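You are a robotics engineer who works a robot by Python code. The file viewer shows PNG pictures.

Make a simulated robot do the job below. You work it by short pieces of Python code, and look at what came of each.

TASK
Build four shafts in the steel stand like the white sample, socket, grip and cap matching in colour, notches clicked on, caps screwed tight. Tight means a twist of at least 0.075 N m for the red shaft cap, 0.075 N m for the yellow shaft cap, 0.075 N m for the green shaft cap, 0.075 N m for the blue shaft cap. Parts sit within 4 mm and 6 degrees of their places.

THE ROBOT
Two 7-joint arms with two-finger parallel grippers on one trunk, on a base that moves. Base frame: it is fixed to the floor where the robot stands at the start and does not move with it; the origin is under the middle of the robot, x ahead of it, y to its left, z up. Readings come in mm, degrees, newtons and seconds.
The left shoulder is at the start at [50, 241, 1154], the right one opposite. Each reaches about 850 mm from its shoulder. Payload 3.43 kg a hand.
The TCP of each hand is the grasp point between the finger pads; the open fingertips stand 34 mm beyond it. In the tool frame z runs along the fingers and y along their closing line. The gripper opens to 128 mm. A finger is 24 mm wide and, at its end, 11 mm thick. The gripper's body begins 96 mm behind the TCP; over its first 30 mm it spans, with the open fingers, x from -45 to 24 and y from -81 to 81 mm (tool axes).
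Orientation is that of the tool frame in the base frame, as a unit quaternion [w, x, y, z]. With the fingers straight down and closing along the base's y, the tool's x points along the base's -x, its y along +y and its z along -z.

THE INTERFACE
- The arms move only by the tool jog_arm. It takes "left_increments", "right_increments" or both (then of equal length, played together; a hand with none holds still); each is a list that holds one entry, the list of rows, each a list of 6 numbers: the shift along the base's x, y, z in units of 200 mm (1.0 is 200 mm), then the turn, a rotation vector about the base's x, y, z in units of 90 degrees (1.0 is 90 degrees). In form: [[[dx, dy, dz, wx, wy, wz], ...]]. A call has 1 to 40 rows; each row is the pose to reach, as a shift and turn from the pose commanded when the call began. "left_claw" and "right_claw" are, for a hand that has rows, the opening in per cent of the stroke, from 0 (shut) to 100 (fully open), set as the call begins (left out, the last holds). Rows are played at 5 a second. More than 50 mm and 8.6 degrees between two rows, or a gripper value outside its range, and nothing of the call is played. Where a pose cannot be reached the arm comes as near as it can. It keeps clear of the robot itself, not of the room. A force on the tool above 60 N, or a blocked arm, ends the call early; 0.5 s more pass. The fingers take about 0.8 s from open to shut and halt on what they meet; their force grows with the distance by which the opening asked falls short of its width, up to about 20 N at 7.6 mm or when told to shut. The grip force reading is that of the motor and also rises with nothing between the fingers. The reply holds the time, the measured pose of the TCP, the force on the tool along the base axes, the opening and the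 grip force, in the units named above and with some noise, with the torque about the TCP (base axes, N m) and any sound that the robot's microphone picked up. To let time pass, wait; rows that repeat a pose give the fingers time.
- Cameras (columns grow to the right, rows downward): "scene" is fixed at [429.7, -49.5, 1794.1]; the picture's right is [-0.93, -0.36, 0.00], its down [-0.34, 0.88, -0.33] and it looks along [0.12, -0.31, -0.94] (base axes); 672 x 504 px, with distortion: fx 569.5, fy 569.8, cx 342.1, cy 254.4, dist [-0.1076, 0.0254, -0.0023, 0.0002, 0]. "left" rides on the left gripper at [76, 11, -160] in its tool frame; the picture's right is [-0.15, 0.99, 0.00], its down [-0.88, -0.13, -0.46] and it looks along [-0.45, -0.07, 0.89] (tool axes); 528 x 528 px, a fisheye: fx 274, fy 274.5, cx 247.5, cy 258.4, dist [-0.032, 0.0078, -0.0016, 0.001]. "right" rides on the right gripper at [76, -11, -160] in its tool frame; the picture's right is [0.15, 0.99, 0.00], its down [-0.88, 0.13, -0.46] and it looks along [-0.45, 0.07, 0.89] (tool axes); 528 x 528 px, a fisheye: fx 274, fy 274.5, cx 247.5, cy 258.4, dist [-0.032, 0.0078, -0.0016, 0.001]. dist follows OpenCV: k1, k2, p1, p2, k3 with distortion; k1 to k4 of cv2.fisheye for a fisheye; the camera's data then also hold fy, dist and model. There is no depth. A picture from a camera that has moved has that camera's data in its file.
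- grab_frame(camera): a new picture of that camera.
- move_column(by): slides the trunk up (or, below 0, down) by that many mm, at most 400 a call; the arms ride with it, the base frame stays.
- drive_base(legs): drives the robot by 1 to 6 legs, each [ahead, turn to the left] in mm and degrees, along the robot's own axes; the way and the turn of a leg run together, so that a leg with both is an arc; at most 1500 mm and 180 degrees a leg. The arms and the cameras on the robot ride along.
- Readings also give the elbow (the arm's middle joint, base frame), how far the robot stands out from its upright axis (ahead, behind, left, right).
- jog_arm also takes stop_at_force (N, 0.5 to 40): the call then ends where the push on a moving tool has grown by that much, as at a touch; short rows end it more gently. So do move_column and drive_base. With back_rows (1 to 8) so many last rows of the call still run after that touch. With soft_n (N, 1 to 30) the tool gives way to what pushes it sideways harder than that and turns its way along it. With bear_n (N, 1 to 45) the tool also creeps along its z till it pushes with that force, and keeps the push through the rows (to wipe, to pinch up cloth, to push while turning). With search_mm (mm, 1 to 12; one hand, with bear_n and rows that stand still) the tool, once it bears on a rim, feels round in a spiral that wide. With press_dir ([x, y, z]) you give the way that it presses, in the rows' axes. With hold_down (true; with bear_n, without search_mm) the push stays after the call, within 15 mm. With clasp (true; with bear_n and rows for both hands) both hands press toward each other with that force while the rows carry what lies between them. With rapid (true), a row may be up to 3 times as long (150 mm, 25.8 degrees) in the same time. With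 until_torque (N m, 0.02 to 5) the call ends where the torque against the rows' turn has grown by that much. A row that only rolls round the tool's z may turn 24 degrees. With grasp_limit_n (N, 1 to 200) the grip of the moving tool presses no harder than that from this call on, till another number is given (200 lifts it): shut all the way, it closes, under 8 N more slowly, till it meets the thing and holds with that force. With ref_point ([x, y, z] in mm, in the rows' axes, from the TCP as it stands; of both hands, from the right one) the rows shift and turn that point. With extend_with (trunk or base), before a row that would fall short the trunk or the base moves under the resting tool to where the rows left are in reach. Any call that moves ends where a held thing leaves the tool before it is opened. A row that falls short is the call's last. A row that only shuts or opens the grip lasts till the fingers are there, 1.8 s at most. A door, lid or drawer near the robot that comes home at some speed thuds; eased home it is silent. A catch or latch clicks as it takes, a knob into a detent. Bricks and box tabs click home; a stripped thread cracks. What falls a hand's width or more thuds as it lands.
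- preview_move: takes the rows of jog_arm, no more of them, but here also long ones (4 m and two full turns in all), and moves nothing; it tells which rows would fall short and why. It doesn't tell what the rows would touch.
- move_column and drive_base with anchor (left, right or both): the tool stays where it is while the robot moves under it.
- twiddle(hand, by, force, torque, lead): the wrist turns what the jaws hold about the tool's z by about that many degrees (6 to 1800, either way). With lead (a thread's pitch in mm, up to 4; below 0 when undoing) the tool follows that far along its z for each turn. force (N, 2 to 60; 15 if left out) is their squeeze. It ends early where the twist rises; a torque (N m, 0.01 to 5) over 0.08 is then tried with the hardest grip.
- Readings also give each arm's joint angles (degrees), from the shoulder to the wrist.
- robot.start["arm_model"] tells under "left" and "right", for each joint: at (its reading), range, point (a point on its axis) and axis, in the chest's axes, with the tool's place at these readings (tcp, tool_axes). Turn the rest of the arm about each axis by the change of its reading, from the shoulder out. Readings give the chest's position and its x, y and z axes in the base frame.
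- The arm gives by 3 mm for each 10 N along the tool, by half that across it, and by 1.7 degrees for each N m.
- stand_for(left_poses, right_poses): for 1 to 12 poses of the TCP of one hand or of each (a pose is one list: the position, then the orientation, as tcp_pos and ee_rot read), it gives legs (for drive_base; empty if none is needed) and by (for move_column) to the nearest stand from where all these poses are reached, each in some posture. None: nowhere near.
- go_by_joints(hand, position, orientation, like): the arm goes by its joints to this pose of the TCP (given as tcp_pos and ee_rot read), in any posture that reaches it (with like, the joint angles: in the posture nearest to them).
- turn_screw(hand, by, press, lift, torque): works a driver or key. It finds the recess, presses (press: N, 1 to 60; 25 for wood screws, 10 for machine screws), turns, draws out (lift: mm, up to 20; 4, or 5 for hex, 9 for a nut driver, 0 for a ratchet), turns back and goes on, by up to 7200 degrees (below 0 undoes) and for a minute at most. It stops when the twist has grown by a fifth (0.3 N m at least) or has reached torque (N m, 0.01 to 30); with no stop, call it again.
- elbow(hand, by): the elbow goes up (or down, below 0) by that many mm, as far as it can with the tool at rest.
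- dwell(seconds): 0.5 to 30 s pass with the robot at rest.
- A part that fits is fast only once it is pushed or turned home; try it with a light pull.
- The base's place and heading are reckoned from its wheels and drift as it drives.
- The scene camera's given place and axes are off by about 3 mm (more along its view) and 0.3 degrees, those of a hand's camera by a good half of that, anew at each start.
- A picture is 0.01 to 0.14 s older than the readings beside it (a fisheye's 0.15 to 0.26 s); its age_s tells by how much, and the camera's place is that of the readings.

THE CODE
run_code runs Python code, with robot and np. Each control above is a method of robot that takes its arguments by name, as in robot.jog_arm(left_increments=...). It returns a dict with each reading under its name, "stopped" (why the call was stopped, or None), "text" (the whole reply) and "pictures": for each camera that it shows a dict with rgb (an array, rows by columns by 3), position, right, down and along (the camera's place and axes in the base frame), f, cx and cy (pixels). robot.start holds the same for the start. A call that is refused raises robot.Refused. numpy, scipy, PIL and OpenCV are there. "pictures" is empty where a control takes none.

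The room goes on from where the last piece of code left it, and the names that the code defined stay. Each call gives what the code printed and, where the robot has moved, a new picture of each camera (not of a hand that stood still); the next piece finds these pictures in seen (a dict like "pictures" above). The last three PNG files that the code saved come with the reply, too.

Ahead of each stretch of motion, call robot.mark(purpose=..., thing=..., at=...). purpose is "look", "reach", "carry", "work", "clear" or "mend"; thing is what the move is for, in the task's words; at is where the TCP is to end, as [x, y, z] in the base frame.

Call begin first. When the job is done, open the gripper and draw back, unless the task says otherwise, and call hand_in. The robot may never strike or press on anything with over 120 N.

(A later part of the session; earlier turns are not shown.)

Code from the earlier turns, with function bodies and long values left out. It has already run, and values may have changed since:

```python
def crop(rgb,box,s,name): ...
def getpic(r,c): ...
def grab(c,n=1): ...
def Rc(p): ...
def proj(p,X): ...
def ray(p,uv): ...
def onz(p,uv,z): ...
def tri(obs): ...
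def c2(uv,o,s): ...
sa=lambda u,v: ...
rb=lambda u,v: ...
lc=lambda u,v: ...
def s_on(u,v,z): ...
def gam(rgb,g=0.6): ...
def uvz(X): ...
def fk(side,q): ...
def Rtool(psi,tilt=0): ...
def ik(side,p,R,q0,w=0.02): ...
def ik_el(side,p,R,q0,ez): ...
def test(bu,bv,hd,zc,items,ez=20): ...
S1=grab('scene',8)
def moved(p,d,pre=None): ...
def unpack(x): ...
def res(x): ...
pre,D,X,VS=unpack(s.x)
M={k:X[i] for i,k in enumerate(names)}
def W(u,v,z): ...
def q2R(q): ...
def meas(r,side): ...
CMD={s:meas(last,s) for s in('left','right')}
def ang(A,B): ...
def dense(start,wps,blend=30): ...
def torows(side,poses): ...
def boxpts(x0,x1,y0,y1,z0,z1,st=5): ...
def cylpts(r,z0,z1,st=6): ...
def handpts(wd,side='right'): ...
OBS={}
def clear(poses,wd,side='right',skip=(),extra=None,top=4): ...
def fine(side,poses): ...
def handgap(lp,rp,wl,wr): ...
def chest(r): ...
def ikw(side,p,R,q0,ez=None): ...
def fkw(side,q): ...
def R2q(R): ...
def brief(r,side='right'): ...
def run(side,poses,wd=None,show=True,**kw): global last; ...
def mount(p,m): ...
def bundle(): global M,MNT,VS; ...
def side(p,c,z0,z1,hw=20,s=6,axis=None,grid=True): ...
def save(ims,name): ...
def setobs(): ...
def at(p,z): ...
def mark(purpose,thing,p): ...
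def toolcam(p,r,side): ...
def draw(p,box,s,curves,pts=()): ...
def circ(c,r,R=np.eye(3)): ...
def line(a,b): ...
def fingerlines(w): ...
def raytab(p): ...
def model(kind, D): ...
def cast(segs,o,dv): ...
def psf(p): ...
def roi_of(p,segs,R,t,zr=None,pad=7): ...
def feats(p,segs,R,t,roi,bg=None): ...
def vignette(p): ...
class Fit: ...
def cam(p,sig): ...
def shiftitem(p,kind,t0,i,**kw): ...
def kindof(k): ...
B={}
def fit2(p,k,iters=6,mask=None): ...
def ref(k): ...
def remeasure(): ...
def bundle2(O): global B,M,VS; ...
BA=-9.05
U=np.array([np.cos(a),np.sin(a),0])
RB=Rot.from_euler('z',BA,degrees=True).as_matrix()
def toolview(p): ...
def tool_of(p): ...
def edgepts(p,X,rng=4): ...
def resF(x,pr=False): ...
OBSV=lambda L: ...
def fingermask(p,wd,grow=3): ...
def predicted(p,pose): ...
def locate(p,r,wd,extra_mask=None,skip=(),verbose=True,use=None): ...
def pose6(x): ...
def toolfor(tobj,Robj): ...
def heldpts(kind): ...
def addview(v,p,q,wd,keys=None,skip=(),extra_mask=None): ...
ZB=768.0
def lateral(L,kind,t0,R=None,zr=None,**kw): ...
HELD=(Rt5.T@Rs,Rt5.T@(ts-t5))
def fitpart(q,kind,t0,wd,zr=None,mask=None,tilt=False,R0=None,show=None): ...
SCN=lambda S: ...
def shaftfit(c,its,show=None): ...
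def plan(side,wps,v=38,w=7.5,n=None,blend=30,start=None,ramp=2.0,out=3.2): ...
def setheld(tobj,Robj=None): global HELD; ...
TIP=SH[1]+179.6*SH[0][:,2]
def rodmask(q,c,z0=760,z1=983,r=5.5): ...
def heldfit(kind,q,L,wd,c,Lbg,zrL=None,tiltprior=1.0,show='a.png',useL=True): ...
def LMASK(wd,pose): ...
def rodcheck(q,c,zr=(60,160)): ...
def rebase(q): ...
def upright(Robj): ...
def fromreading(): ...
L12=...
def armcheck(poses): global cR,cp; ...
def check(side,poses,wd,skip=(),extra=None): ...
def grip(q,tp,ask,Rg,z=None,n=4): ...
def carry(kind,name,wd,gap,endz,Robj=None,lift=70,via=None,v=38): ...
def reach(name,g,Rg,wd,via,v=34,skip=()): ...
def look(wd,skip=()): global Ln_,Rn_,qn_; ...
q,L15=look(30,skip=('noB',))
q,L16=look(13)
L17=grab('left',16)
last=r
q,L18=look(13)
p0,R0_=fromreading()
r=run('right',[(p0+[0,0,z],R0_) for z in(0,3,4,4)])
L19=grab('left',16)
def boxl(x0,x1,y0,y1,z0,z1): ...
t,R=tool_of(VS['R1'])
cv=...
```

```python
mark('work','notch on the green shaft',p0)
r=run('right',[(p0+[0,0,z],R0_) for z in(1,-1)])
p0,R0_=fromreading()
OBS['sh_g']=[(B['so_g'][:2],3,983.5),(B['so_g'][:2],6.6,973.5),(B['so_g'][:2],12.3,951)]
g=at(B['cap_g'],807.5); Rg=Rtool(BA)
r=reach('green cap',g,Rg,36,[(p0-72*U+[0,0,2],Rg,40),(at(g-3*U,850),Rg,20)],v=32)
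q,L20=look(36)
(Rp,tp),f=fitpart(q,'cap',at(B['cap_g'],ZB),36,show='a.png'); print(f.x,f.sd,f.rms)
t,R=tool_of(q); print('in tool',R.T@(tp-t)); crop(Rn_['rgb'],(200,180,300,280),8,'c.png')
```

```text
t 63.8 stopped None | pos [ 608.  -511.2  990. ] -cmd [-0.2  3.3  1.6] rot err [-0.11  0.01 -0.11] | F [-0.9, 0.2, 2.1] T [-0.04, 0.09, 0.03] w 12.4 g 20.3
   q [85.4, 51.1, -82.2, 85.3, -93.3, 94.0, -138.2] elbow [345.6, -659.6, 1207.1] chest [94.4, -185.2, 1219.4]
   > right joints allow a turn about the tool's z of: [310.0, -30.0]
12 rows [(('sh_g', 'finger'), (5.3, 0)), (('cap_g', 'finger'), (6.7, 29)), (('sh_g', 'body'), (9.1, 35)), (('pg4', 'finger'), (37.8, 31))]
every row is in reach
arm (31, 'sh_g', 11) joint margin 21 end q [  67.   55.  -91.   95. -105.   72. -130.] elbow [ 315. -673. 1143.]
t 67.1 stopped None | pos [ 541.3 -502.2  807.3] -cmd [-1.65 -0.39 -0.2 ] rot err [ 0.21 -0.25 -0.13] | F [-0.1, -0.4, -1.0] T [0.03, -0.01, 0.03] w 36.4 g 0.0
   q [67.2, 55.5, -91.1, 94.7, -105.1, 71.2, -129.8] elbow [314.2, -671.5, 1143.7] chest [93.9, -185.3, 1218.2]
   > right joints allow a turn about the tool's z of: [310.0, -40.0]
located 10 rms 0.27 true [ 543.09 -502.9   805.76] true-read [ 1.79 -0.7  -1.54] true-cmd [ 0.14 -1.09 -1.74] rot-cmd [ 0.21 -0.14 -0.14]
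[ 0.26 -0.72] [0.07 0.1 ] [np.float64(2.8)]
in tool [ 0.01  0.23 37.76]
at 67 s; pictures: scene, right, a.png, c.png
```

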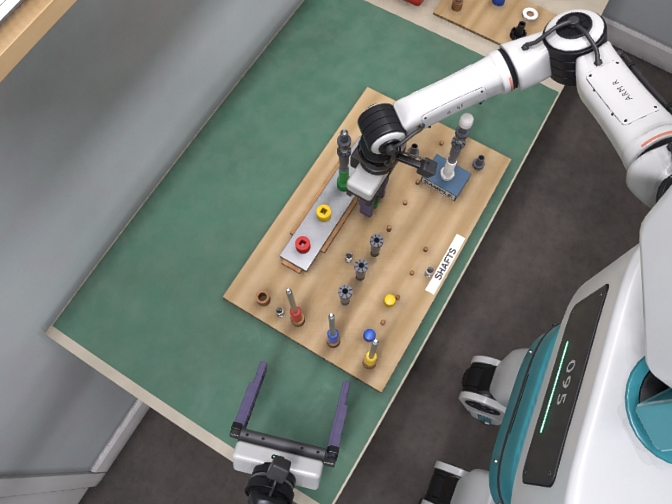

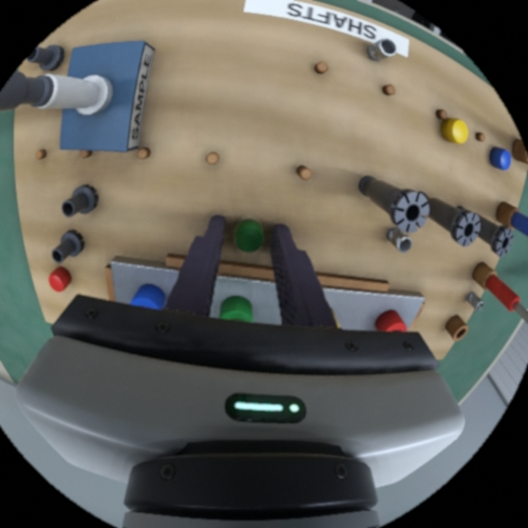

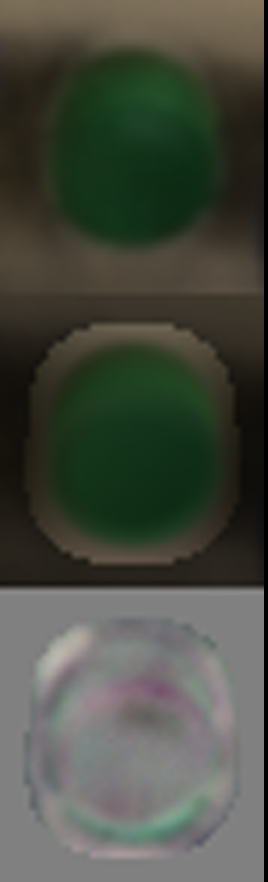

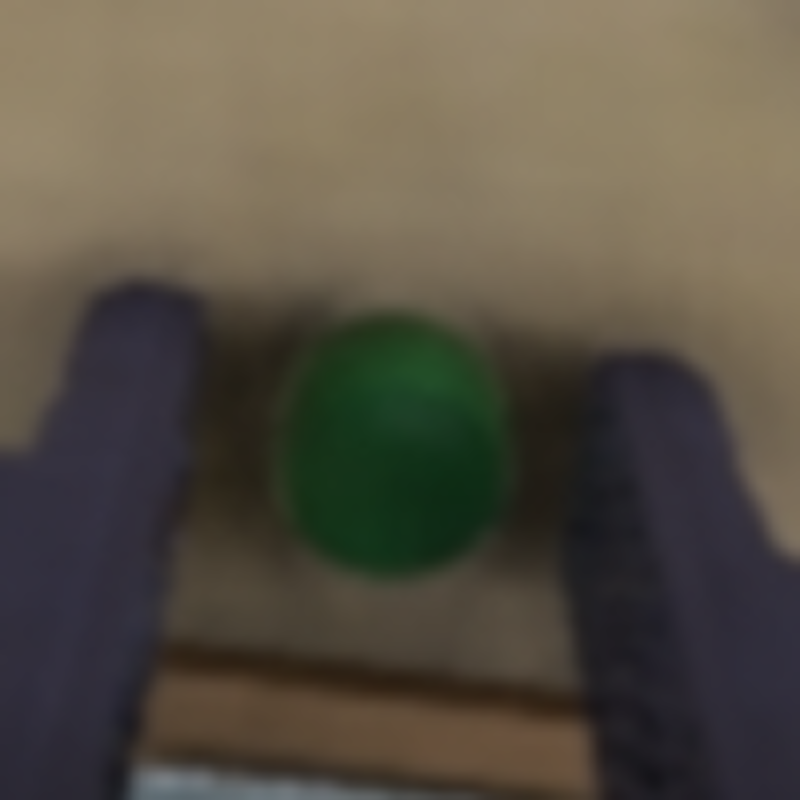

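```python
g=grip(q,tp,0,Rtool(BA),z=806.5)
setheld(at(tp,ZB)); OBS.pop('cap_g')
CMD['right']=(g,Rtool(BA))
def carrycap(name,gap=7,Robj=None,via=None,lift=(-4,120)):
    tg,Rg=toolfor(TIP+[0,0,gap],RB if Robj is None else Robj); p0,R0_=CMD['right']; d=(p0-tg)*[1,1,0]; d/=np.linalg.norm(d)
    wp=[(p0+[0,0,lift[1]]+lift[0]*U,R0_,40)]+(via or [])+[(tg+50*d+[0,0,20],Rg,30),(tg+[0,0,18],Rg,14),(tg,Rg)]
    ps=plan('right',wp,v=38)
    if check('right',ps,21,extra=heldpts('cap')):
        mark('carry',name,at(tg,1015)); return run('right',ps)
r=carrycap('green cap')
q,L21=look(21)
save([side(OBSV(L21),B['so_g'],900,1030,22,8),side(OBSV(L21),M['sample'],900,1030,22,8)],'b.png'); crop(Rn_['rgb'],(210,150,290,280),8,'c.png')
Rr,tb=heldfit('cap',q,L21,21,'g',L12,zrL=(0,8),tiltprior=.5,useL=False)
```

```text
t 68.0 stopped None | pos [ 541.1 -502.   807.9] -cmd [-2.11  0.53  1.4 ] rot err [ 0.21 -0.25 -0.13] | F [0.0, 0.1, 1.5] T [-0.01, 0.02, -0.03] w 21.1 g 20.0
   q [67.2, 55.6, -91.0, 94.8, -105.0, 71.4, -129.7] elbow [311.9, -675.5, 1145.4] chest [93.8, -185.4, 1218.1]
   > right joints allow a turn about the tool's z of: [310.0, -40.0]
11 rows [(('sh_g', 'body'), (8.8, 0)), (('sh_g', 'held'), (9.8, 32)), (('sh_g', 'finger'), (13.1, 32)), (('pg4', 'finger'), (39.7, 0))]
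every row is in reach
arm (37, 'sh_g', 0) joint margin 14 end q [  90.   51.  -81.   85.  -91.   99. -138.] elbow [ 348. -659. 1220.]
t 70.6 stopped None | pos [ 604.4 -511.8 1031.4] -cmd [-3.72  2.18  3.2 ] rot err [ 0.01  0.11 -0.13] | F [0.0, 0.2, -0.1] T [0.03, 0.01, 0.01] w 21.1 g 20.0
   q [89.1, 51.1, -80.3, 85.5, -91.3, 99.0, -137.3] elbow [346.9, -657.2, 1219.2] chest [94.4, -185.8, 1219.7]
   > right joints allow a turn about the tool's z of: [310.0, -30.0]
located 16 rms 0.14 true [ 606.55 -513.51 1029.34] true-read [ 2.15 -1.71 -2.06] true-cmd [-1.57  0.46  1.14] rot-cmd [-0.07  0.07 -0.21]
cap [ 1.17  0.76 -0.19 -0.04  0.59] [0.31 0.12 0.62 0.42 0.46] [4.6] 
 bottom-tip [-0.62  1.17  7.96] tilt [0.66 0.1 ]
at 71 s; pictures: scene, right, b.png, c.png, a.png
```

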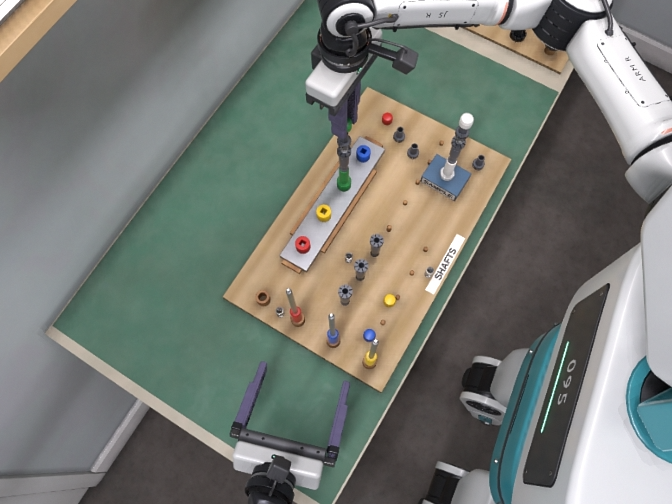

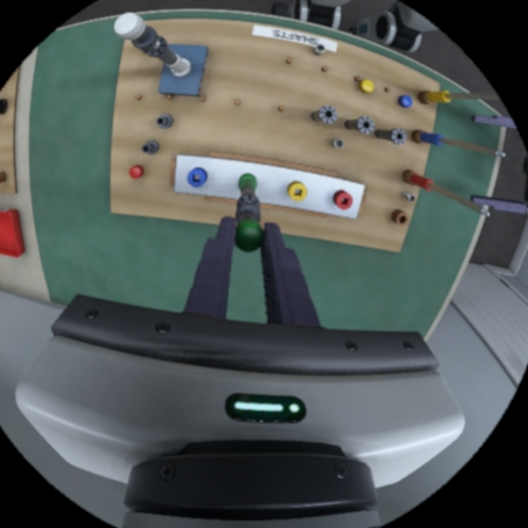

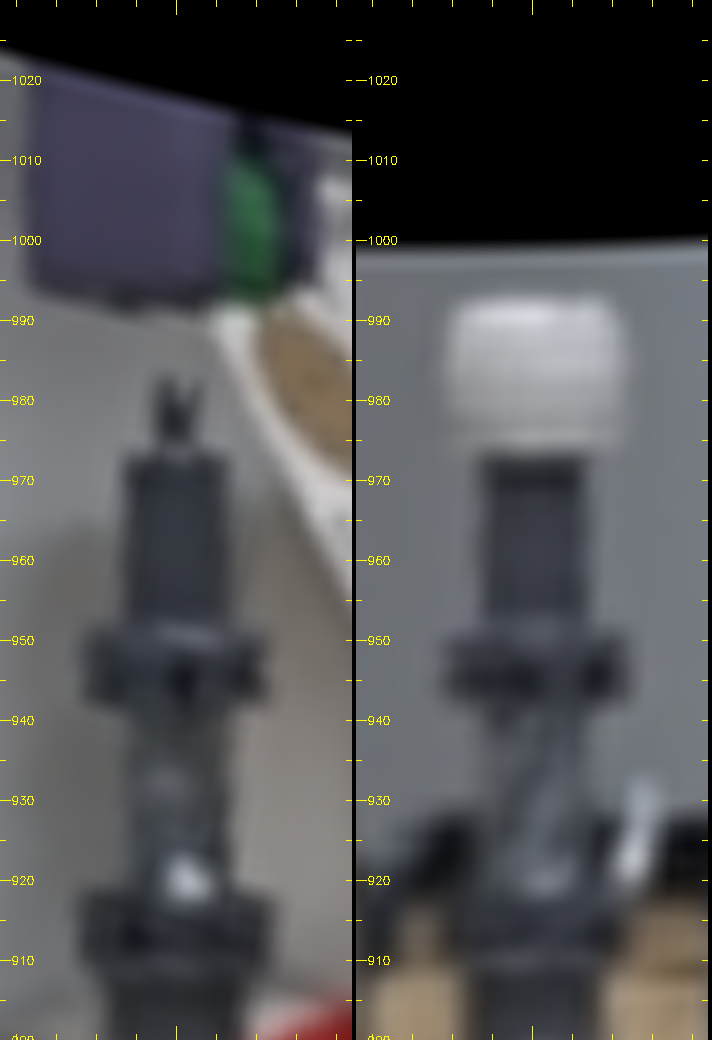

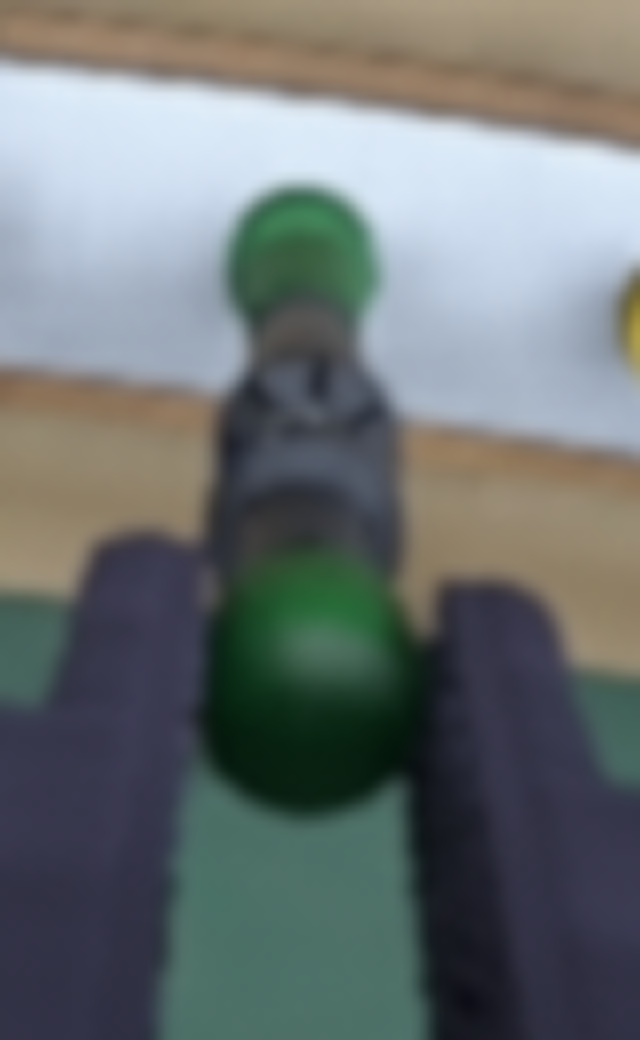

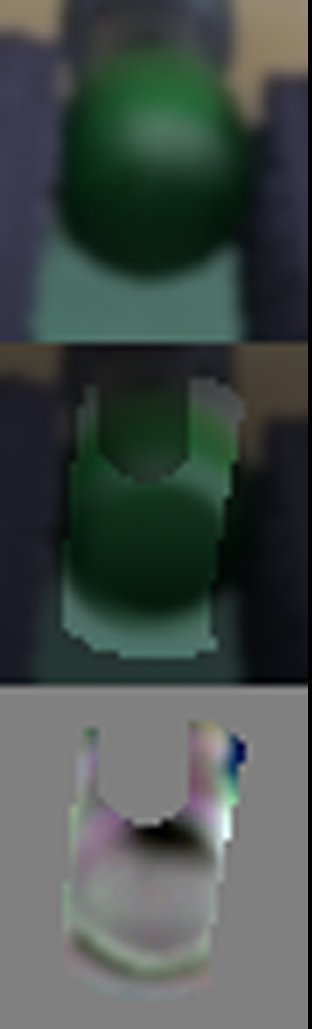

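```python
t,R=rebase(q); tb=t+R@np.array([.3,0,38.]); print(tb-TIP); setheld(tb,R@Rtool(BA).T@RB)
zs=[988,985,983,981,979,977,975,973,971]
rows=[toolfor(at(TIP+[.1,.15,0],z),RB) for z in zs]
r=run('right',rows,stop_at_force=3)
q,L22=look(21); t,R=tool_of(q); print('cap bottom',t+R@HELD[1]-TIP,(t+R@HELD[1])[2])
save([side(OBSV(L22),B['so_g'],930,1010,22,10),side(OBSV(L22),M['sample'],930,1010,22,10)],'a.png'); crop(Rn_['rgb'],(210,150,290,280),8,'c.png')
```

```text
[-1.92  0.47  8.64]
t 72.7 stopped stopped in row 8 (right hand): the force on the tool changed by as much as was asked; the commanded pose now lies on the row's line, as far along as the tool got | pos [ 609.5 -512.4 1017.2] -cmd [0.98 1.47 8.2 ] rot err [0.01 0.11 0.33] | F [-0.1, -0.1, 0.6] T [0.09, 0.02, -0.01] w 21.1 g 19.9
   q [87.7, 51.0, -80.7, 84.9, -92.0, 97.5, -138.4] elbow [347.5, -655.4, 1215.4] chest [94.3, -185.8, 1219.7]
   > right joints allow a turn about the tool's z of: [310.0, -30.0]
   > stopped in row 8 (right hand): the force on the tool changed by as much as was asked; the commanded pose now lies on the row's line, as far along as the tool got
located 16 rms 0.17 true [ 609.51 -514.41 1015.77] true-read [ 0.01 -2.01 -1.43] true-cmd [ 0.01 -2.01 -1.43] rot-cmd [-0.04 -0.01 -0.09]
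cap bottom [ 1.02 -0.41 -4.93] 977.7689370097761
at 73 s; pictures: scene, right, a.png, c.png
```

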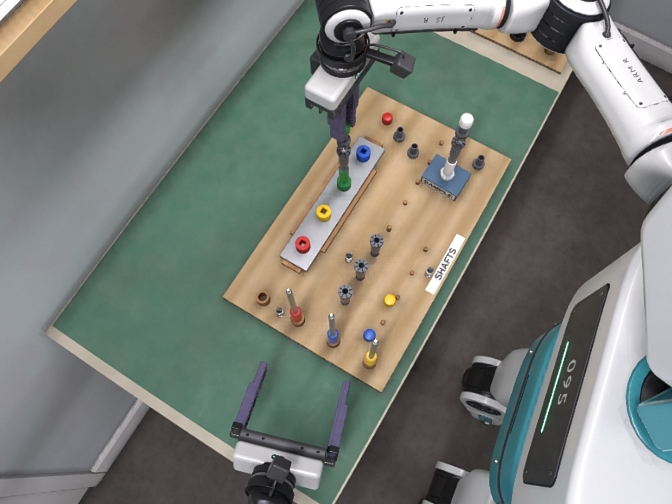

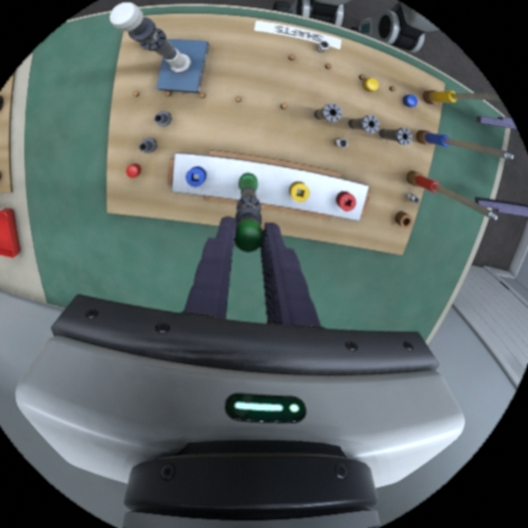

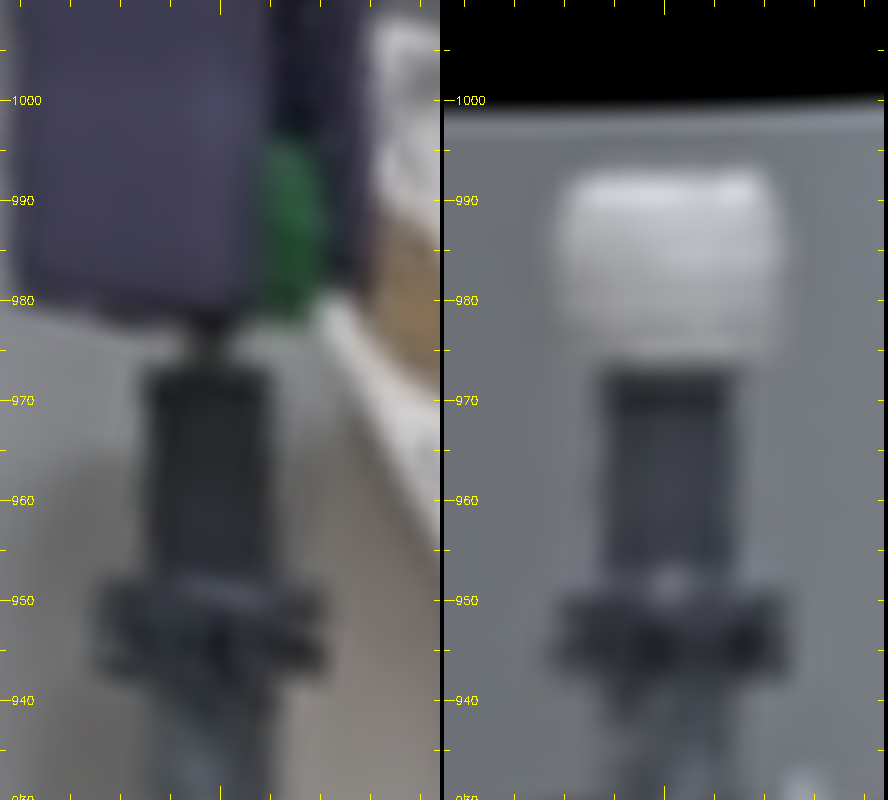

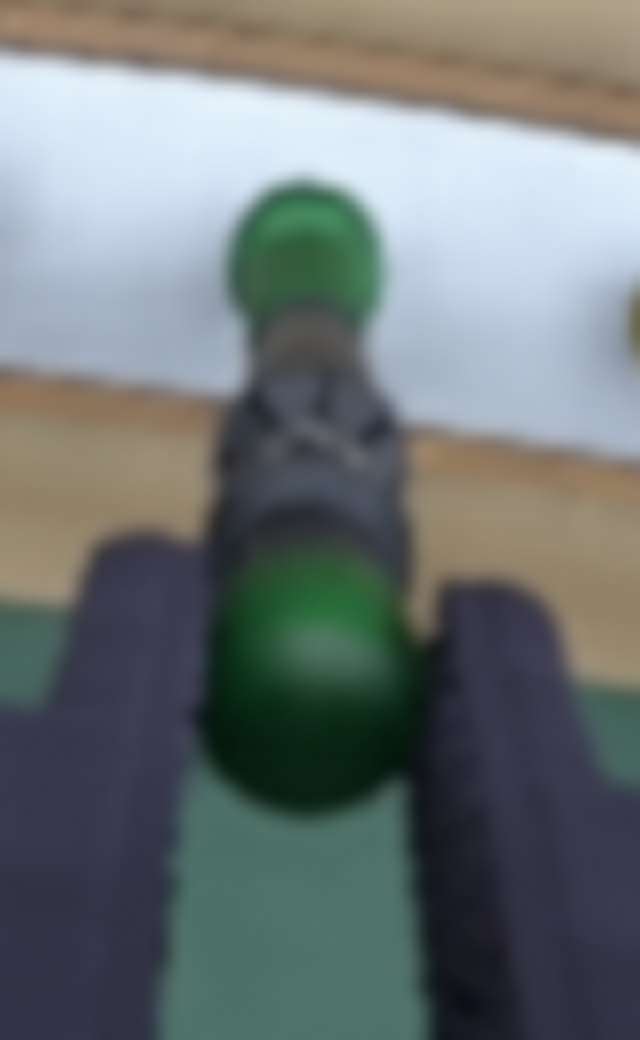

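```python
def turn(angles,**kw):
    global last
    rows=[[0,0,0,0,0,-a/90.] for a in angles]
    q7=last['right_joint angles'][6]; z0=last['right_tcp_pos'][2]
    r=robot.jog_arm(right_increments=[rows],**kw); last=r; fromreading(); brief(r)
    print('turned',round(r['right_joint angles'][6]-q7,1),'dz',round(r['right_tcp_pos'][2]-z0,1)); return r
p0,R0_=fromreading()
mark('work','green cap',p0-[0,0,4])
r=turn([6]+list(range(18,289,15))+[294],bear_n=3,until_torque=0.07,grasp_limit_n=10)
L23=grab('left',16); R23=grab('right',8)
save([side(OBSV(L22),B['so_g'],930,1010,22,10),side(OBSV(L23),B['so_g'],930,1010,22,10),side(OBSV(L23),M['sample'],930,1010,22,10)],'a.png'); crop(R23['rgb'],(210,150,290,280),8,'c.png')
```

```text
t 77.4 stopped None | pos [ 608.1 -513.7 1016.1] -cmd [-1.4  1.2  1.5] rot err [0. 0. 0.] | F [-1.1, -0.1, 2.4] T [0.08, 0.1, 0.0] w 21.4 g 10.7
   q [81.1, 50.0, -70.9, 84.9, -96.8, 101.7, 155.5] elbow [350.2, -654.0, 1193.1] chest [94.3, -185.6, 1219.7]
   > right joints allow a turn about the tool's z of: [10.0, -320.0]
turned 293.9 dz -1.1
at 77 s; pictures: scene, right, a.png, c.png
```

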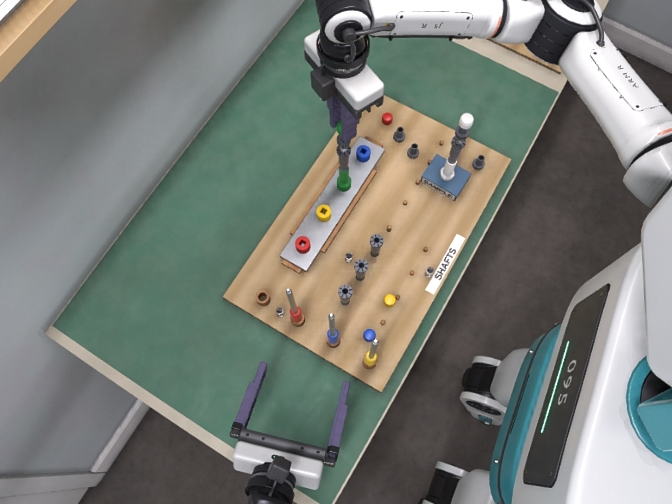

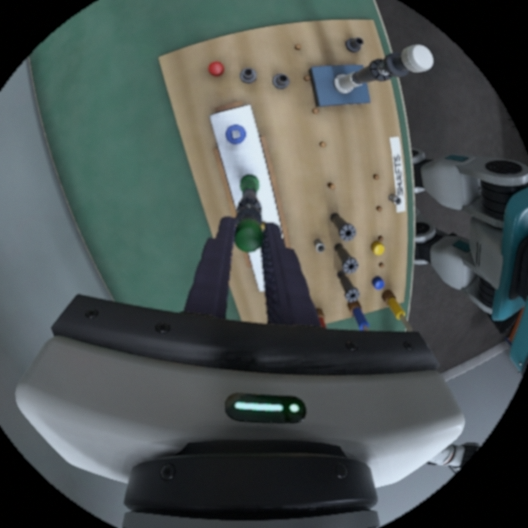

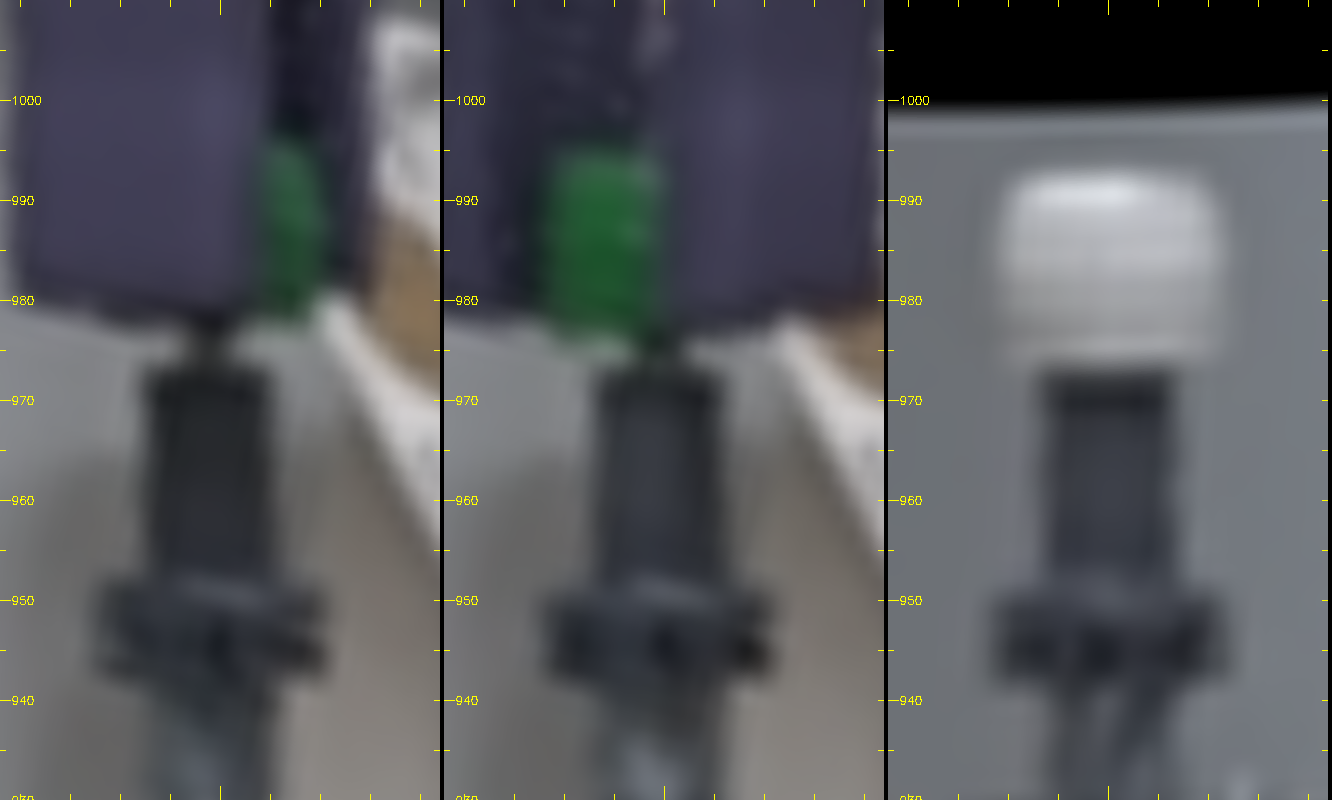

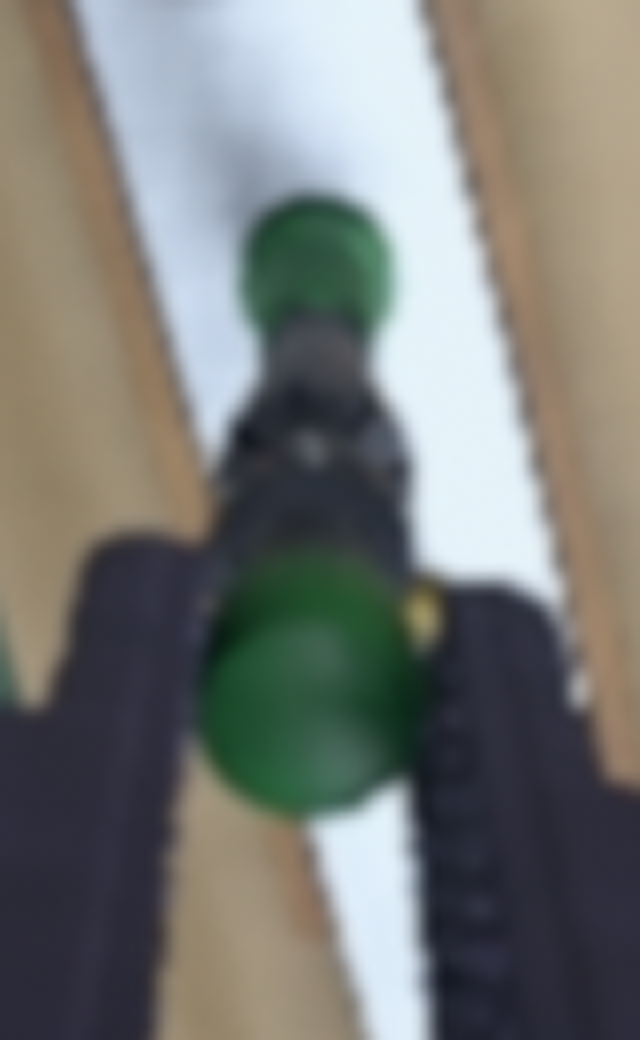

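```python
def rollback(deg,wd=30):
    n=int(np.ceil(deg/23.5)); return turn([0]+list(-np.linspace(0,deg,n+1)[1:]),right_claw=wd/1.28)
r=rollback(294)
r=turn([0,6]+list(range(18,289,15))+[294],right_claw=0,bear_n=3,until_torque=0.07,grasp_limit_n=10)
L24=grab('left',16); R24=grab('right',8)
save([side(OBSV(L23),B['so_g'],930,1010,22,10),side(OBSV(L24),B['so_g'],930,1010,22,10),side(OBSV(L24),M['sample'],930,1010,22,10)],'a.png')
```

```text
t 81.0 stopped None | pos [ 608.8 -514.1 1014.2] -cmd [-1.4  1.2  1.5] rot err [0. 0. 0.] | F [0.3, 0.5, 0.6] T [-0.02, 0.0, -0.03] w 30.5 g 0.2
   q [84.5, 50.9, -76.2, 85.1, -94.1, 99.0, -138.7] elbow [347.7, -655.2, 1203.7] chest [94.0, -184.8, 1219.9]
   > right joints allow a turn about the tool's z of: [310.0, -30.0]
turned -294.2 dz -1.9
t 87.0 stopped None | pos [ 607.8 -514.  1013.5] -cmd [-1.4  1.2  1.5] rot err [0. 0. 0.] | F [0.4, 0.7, 2.3] T [-0.05, -0.01, 0.04] w 21.5 g 9.2
   q [76.8, 49.0, -64.6, 84.9, -100.0, 104.4, 155.1] elbow [348.8, -651.2, 1176.0] chest [93.8, -184.6, 1219.9]
   > right joints allow a turn about the tool's z of: [20.0, -320.0]
turned 293.8 dz -0.7
at 87 s; pictures: scene, a.png
```

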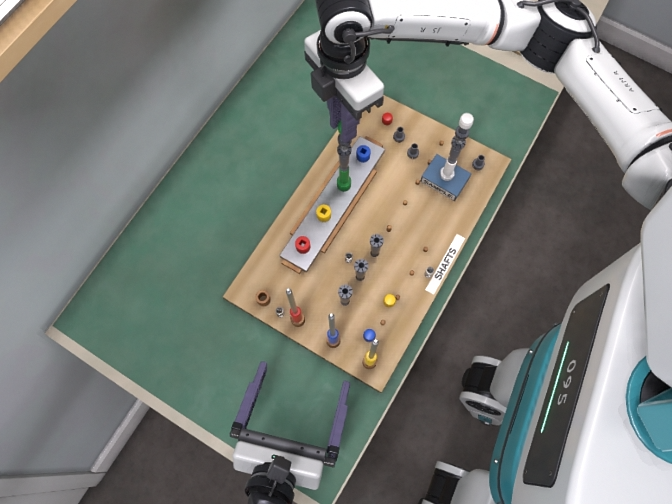

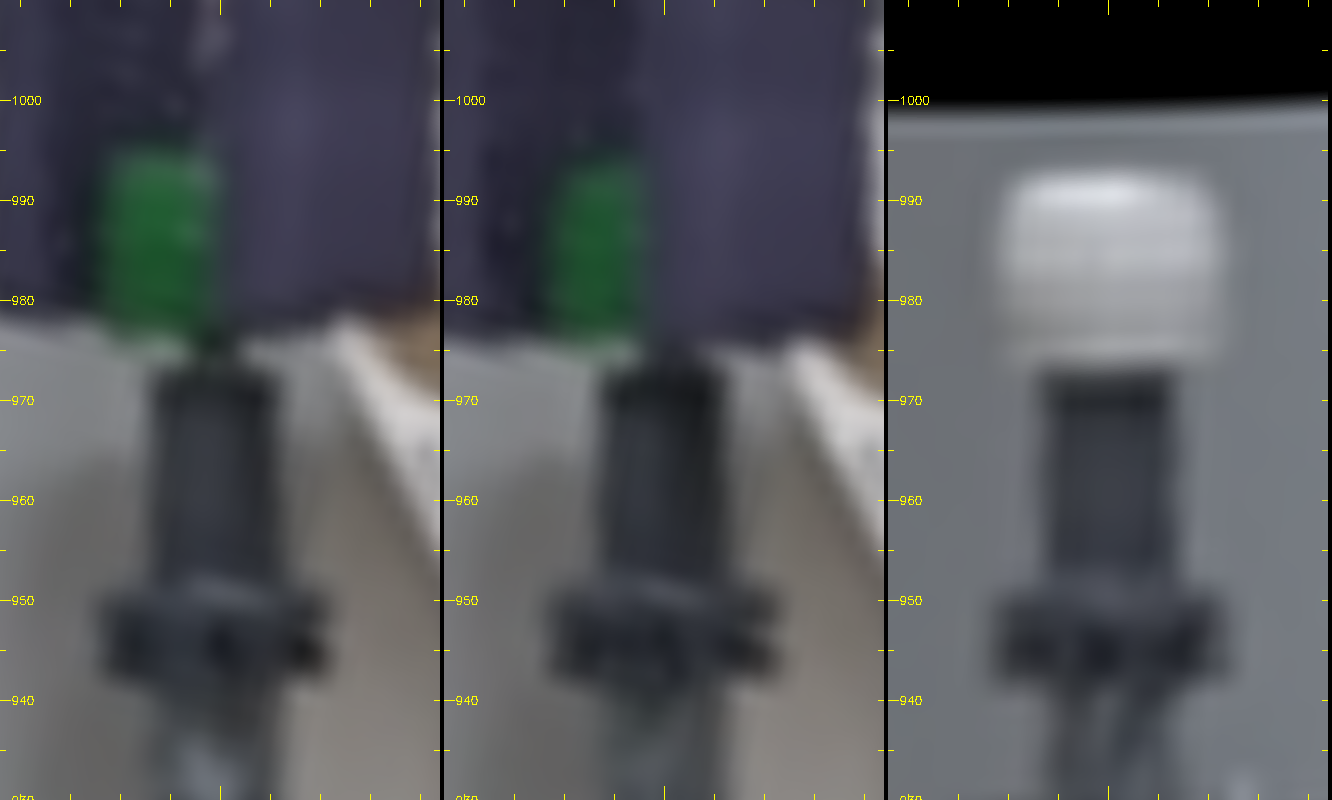

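```python
r=rollback(294)
r=turn([0,6]+list(range(18,274,15))+[280],right_claw=0,bear_n=3,until_torque=0.07,grasp_limit_n=10)
L25=grab('left',16)
save([side(OBSV(L24),B['so_g'],930,1010,22,10),side(OBSV(L25),B['so_g'],930,1010,22,10),side(OBSV(L25),M['sample'],930,1010,22,10)],'a.png')
```

```text
t 90.5 stopped None | pos [ 607.8 -514.  1012.3] -cmd [-1.4  1.2  1.5] rot err [0. 0. 0.] | F [-0.1, 0.1, -0.8] T [0.01, 0.01, 0.0] w 30.0 g 0.0
   q [83.1, 50.8, -74.1, 85.2, -95.2, 99.8, -138.6] elbow [347.5, -659.9, 1199.3] chest [94.5, -185.2, 1217.2]
   > right joints allow a turn about the tool's z of: [310.0, -30.0]
turned -293.7 dz -1.2
t 96.2 stopped None | pos [ 609.4 -514.8 1009.6] -cmd [-1.4  1.2  1.5] rot err [0. 0. 0.] | F [1.2, 0.4, 2.5] T [-0.04, 0.06, 0.02] w 21.1 g 9.5
   q [75.4, 48.4, -62.4, 84.9, -101.4, 105.5, 140.7] elbow [351.8, -651.5, 1173.3] chest [94.3, -185.0, 1217.2]
   > right joints allow a turn about the tool's z of: [30.0, -310.0]
turned 279.3 dz -2.7
at 96 s; pictures: scene, right, a.png
```

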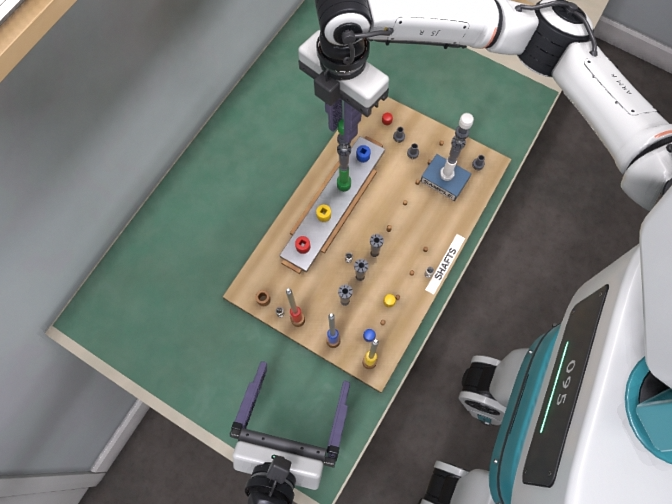

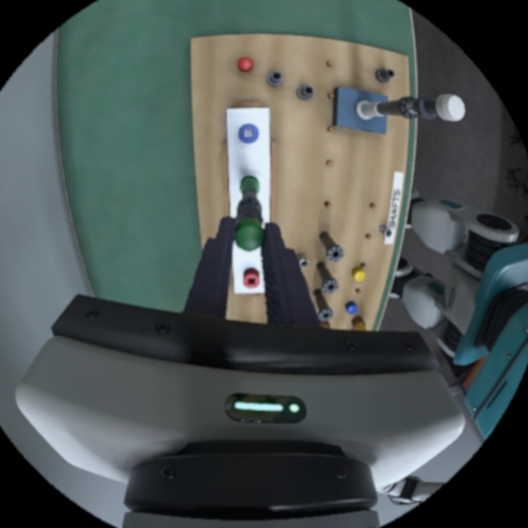

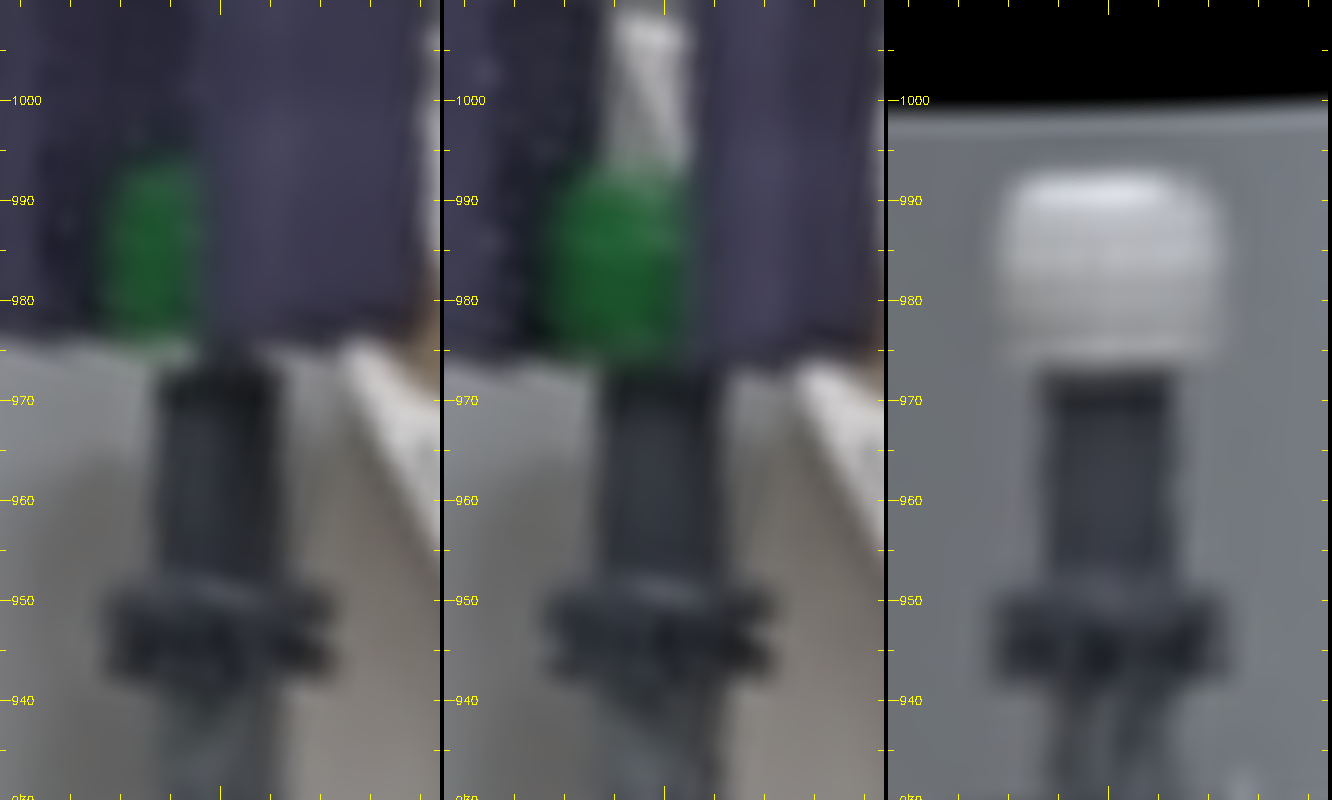

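```python
r=turn([4,8,12,16,20,24,27],bear_n=3,until_torque=0.1,grasp_limit_n=10)
```

```text
t 98.0 stopped None | pos [ 609.6 -514.8 1009.5] -cmd [-1.4  1.2  1.5] rot err [0. 0. 0.] | F [0.6, -0.5, 3.6] T [0.0, -0.01, 0.0] w 21.1 g 9.4
   q [74.3, 48.2, -60.7, 84.9, -102.1, 106.0, 167.7] elbow [351.3, -649.7, 1168.7] chest [94.3, -185.0, 1217.2]
   > right joints allow a turn about the tool's z of: [0.0, -340.0]
turned 27.0 dz -0.1
at 98 s; pictures: scene, right
```

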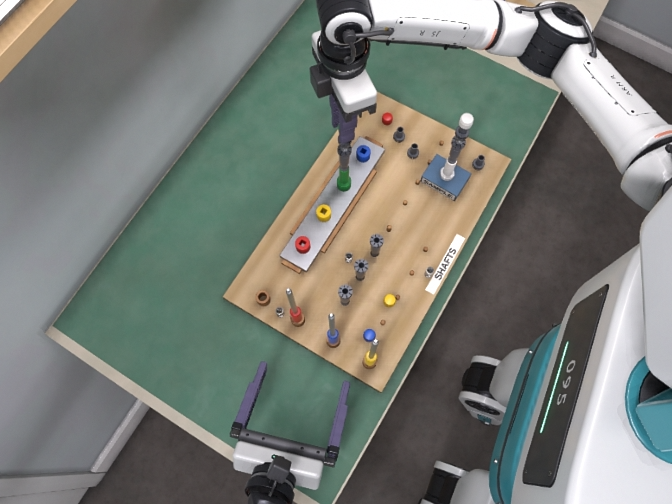

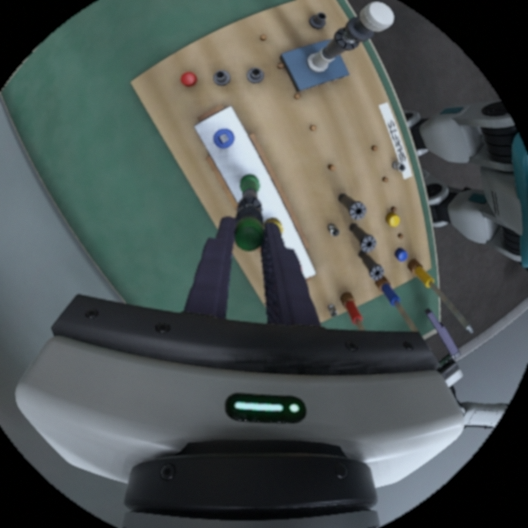

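```python
r=rollback(306)
r=turn([0]+list(range(8,281,8)),right_claw=0,bear_n=3,until_torque=0.1,grasp_limit_n=10)
L26=grab('left',16)
save([side(OBSV(L25),B['so_g'],930,1010,22,10),side(OBSV(L26),B['so_g'],930,1010,22,10),side(OBSV(L26),M['sample'],930,1010,22,10)],'a.png')
```

```text
t 101.6 stopped None | pos [ 607.3 -514.2 1008.9] -cmd [-1.4  1.2  1.5] rot err [0. 0. 0.] | F [-0.1, -0.3, -0.3] T [-0.05, 0.01, 0.01] w 30.1 g 0.0
   q [80.7, 50.6, -71.7, 85.8, -97.1, 100.3, -137.7] elbow [347.5, -661.1, 1193.6] chest [93.5, -184.6, 1221.7]
   > right joints allow a turn about the tool's z of: [310.0, -30.0]
turned -305.4 dz -0.6
t 108.6 stopped stopped in row 25 (right hand): the torque grew by the amount asked; the commanded pose is now the measured one | pos [ 607.5 -513.8 1008.6] -cmd [-1.4  1.2  1.5] rot err [0. 0. 0.] | F [0.2, -0.9, -0.4] T [0.04, -0.04, 0.03] w 21.5 g 9.7
   q [75.3, 49.1, -63.6, 85.5, -101.0, 104.0, 45.5] elbow [351.4, -653.3, 1174.4] chest [93.5, -184.5, 1221.6]
   > right joints allow a turn about the tool's z of: [130.0, -210.0]
   > stopped in row 25 (right hand): the torque grew by the amount asked; the commanded pose is now the measured one
turned 183.2 dz -0.3
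at 109 s; pictures: scene, right, a.png
```

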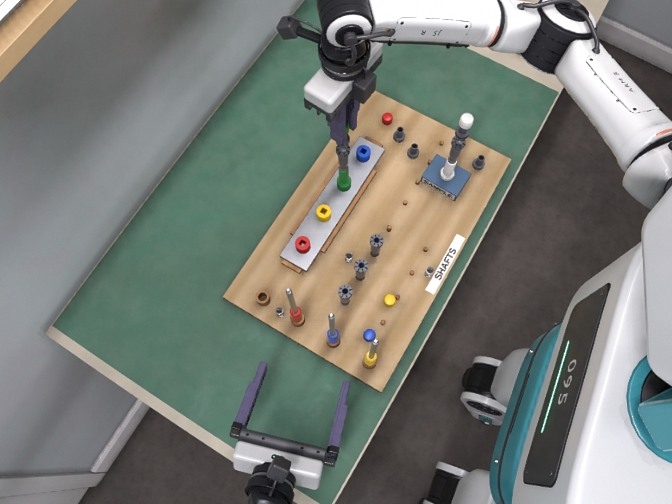

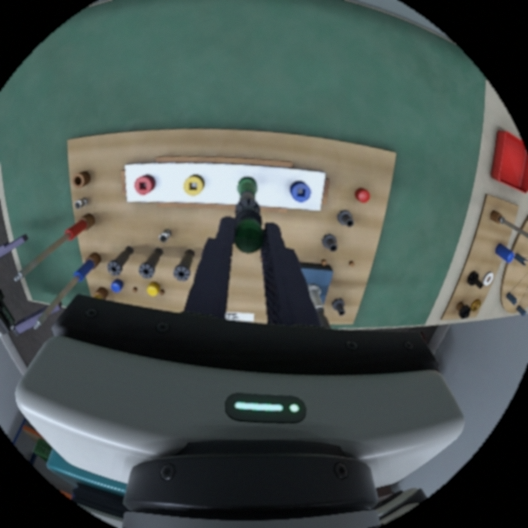

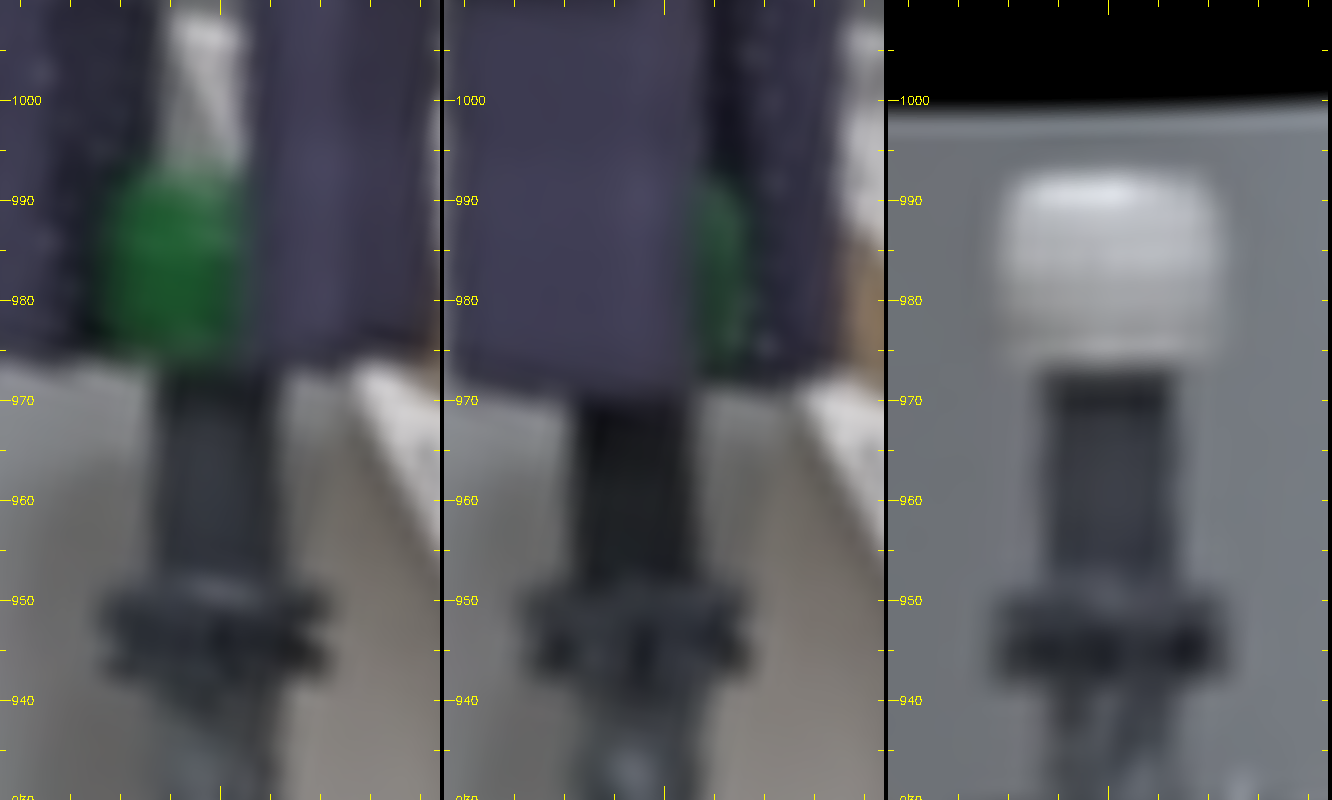

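```python
r=turn([1.5,3,3,3,3],grasp_limit_n=10)
print(r['text'])
```

```text
t 109.7 stopped None | pos [ 607.3 -513.6 1008.6] -cmd [-1.4  1.2  1.5] rot err [0. 0. 0.] | F [-0.4, 0.5, -0.2] T [0.02, -0.03, 0.06] w 21.5 g 9.9
   q [75.2, 49.1, -63.5, 85.6, -101.0, 104.0, 48.0] elbow [351.4, -653.3, 1174.4] chest [93.5, -184.5, 1221.7]
   > right joints allow a turn about the tool's z of: [120.0, -220.0]
turned 2.5 dz 0.0
clock: 109.7
left_tcp_pos: [522.5, -109.0, 859.9]
left_ee_rot: [0.339, 0.648, -0.556, 0.396]
left_wrist_force: [0.0, -0.1, -0.4]
left_mean force: [-0.18, -0.01, 0.06]
left_ft_torque: [0.01, 0.0, 0.0]
left_gripper_width: 128.0
left_grasp_force: 0.2
left_joint angles: [38.3, 53.1, -69.9, 98.5, 124.0, -33.8, 98.9]
left_elbow: [280.0, 288.5, 1070.4]
right_tcp_pos: [607.3, -513.6, 1008.6]
right_ee_rot: [-0.002, 0.99, -0.139, 0.001]
right_wrist_force: [-0.4, 0.5, -0.2]
right_mean force: [-0.4, 0.55, -0.22]
right_ft_torque: [0.02, -0.03, 0.06]
right_gripper_width: 21.5
right_grasp_force: 9.9
right_joint angles: [75.2, 49.1, -63.5, 85.6, -101.0, 104.0, 48.0]
right_elbow: [351.4, -653.3, 1174.4]
right joints allow a turn about the tool's z of: [120.0, -220.0]
trunk travel left (down, up): [-393.0, 8.0]
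robot x, y, heading: [95.5, -183.9, -0.9]
stands out: [616.0, 280.0, 547.0, 534.0]
chest position: [93.5, -184.5, 1221.7]
chest axes: [[0.9999, -0.0142, 0.0], [0.0142, 0.9999, 0.0], [0.0, 0.0, 1.0]]
at 110 s; pictures: scene
```

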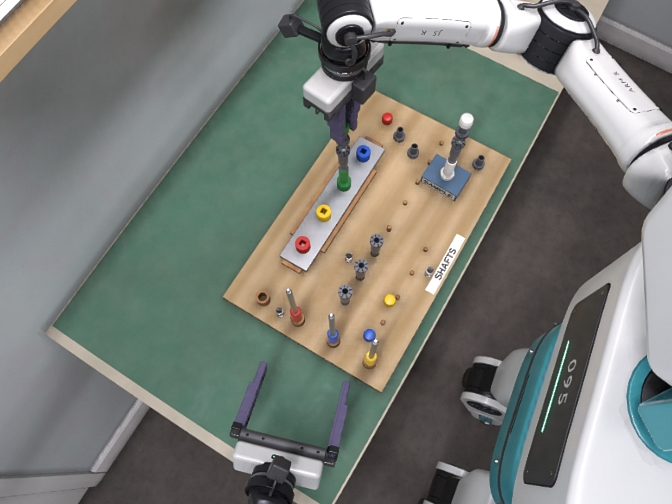

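```python
r=turn([0,0]+list(np.arange(2,31,2.)),right_claw=0,grasp_limit_n=200,until_torque=0.08)
```

```text
t 112.2 stopped stopped in row 7 (right hand): the torque grew by the amount asked; the commanded pose is now the measured one | pos [ 607.1 -513.2 1008.8] -cmd [-1.4  1.2  1.5] rot err [0. 0. 0.] | F [-0.8, -0.3, 0.0] T [0.03, -0.06, 0.11] w 20.7 g 19.3
   q [75.0, 49.0, -63.1, 85.9, -101.3, 104.3, 55.5] elbow [349.8, -656.1, 1175.2] chest [93.5, -184.5, 1221.7]
   > right joints allow a turn about the tool's z of: [120.0, -220.0]
   > stopped in row 7 (right hand): the torque grew by the amount asked; the commanded pose is now the measured one
turned 7.5 dz 0.2
at 112 s; pictures: scene, right
```

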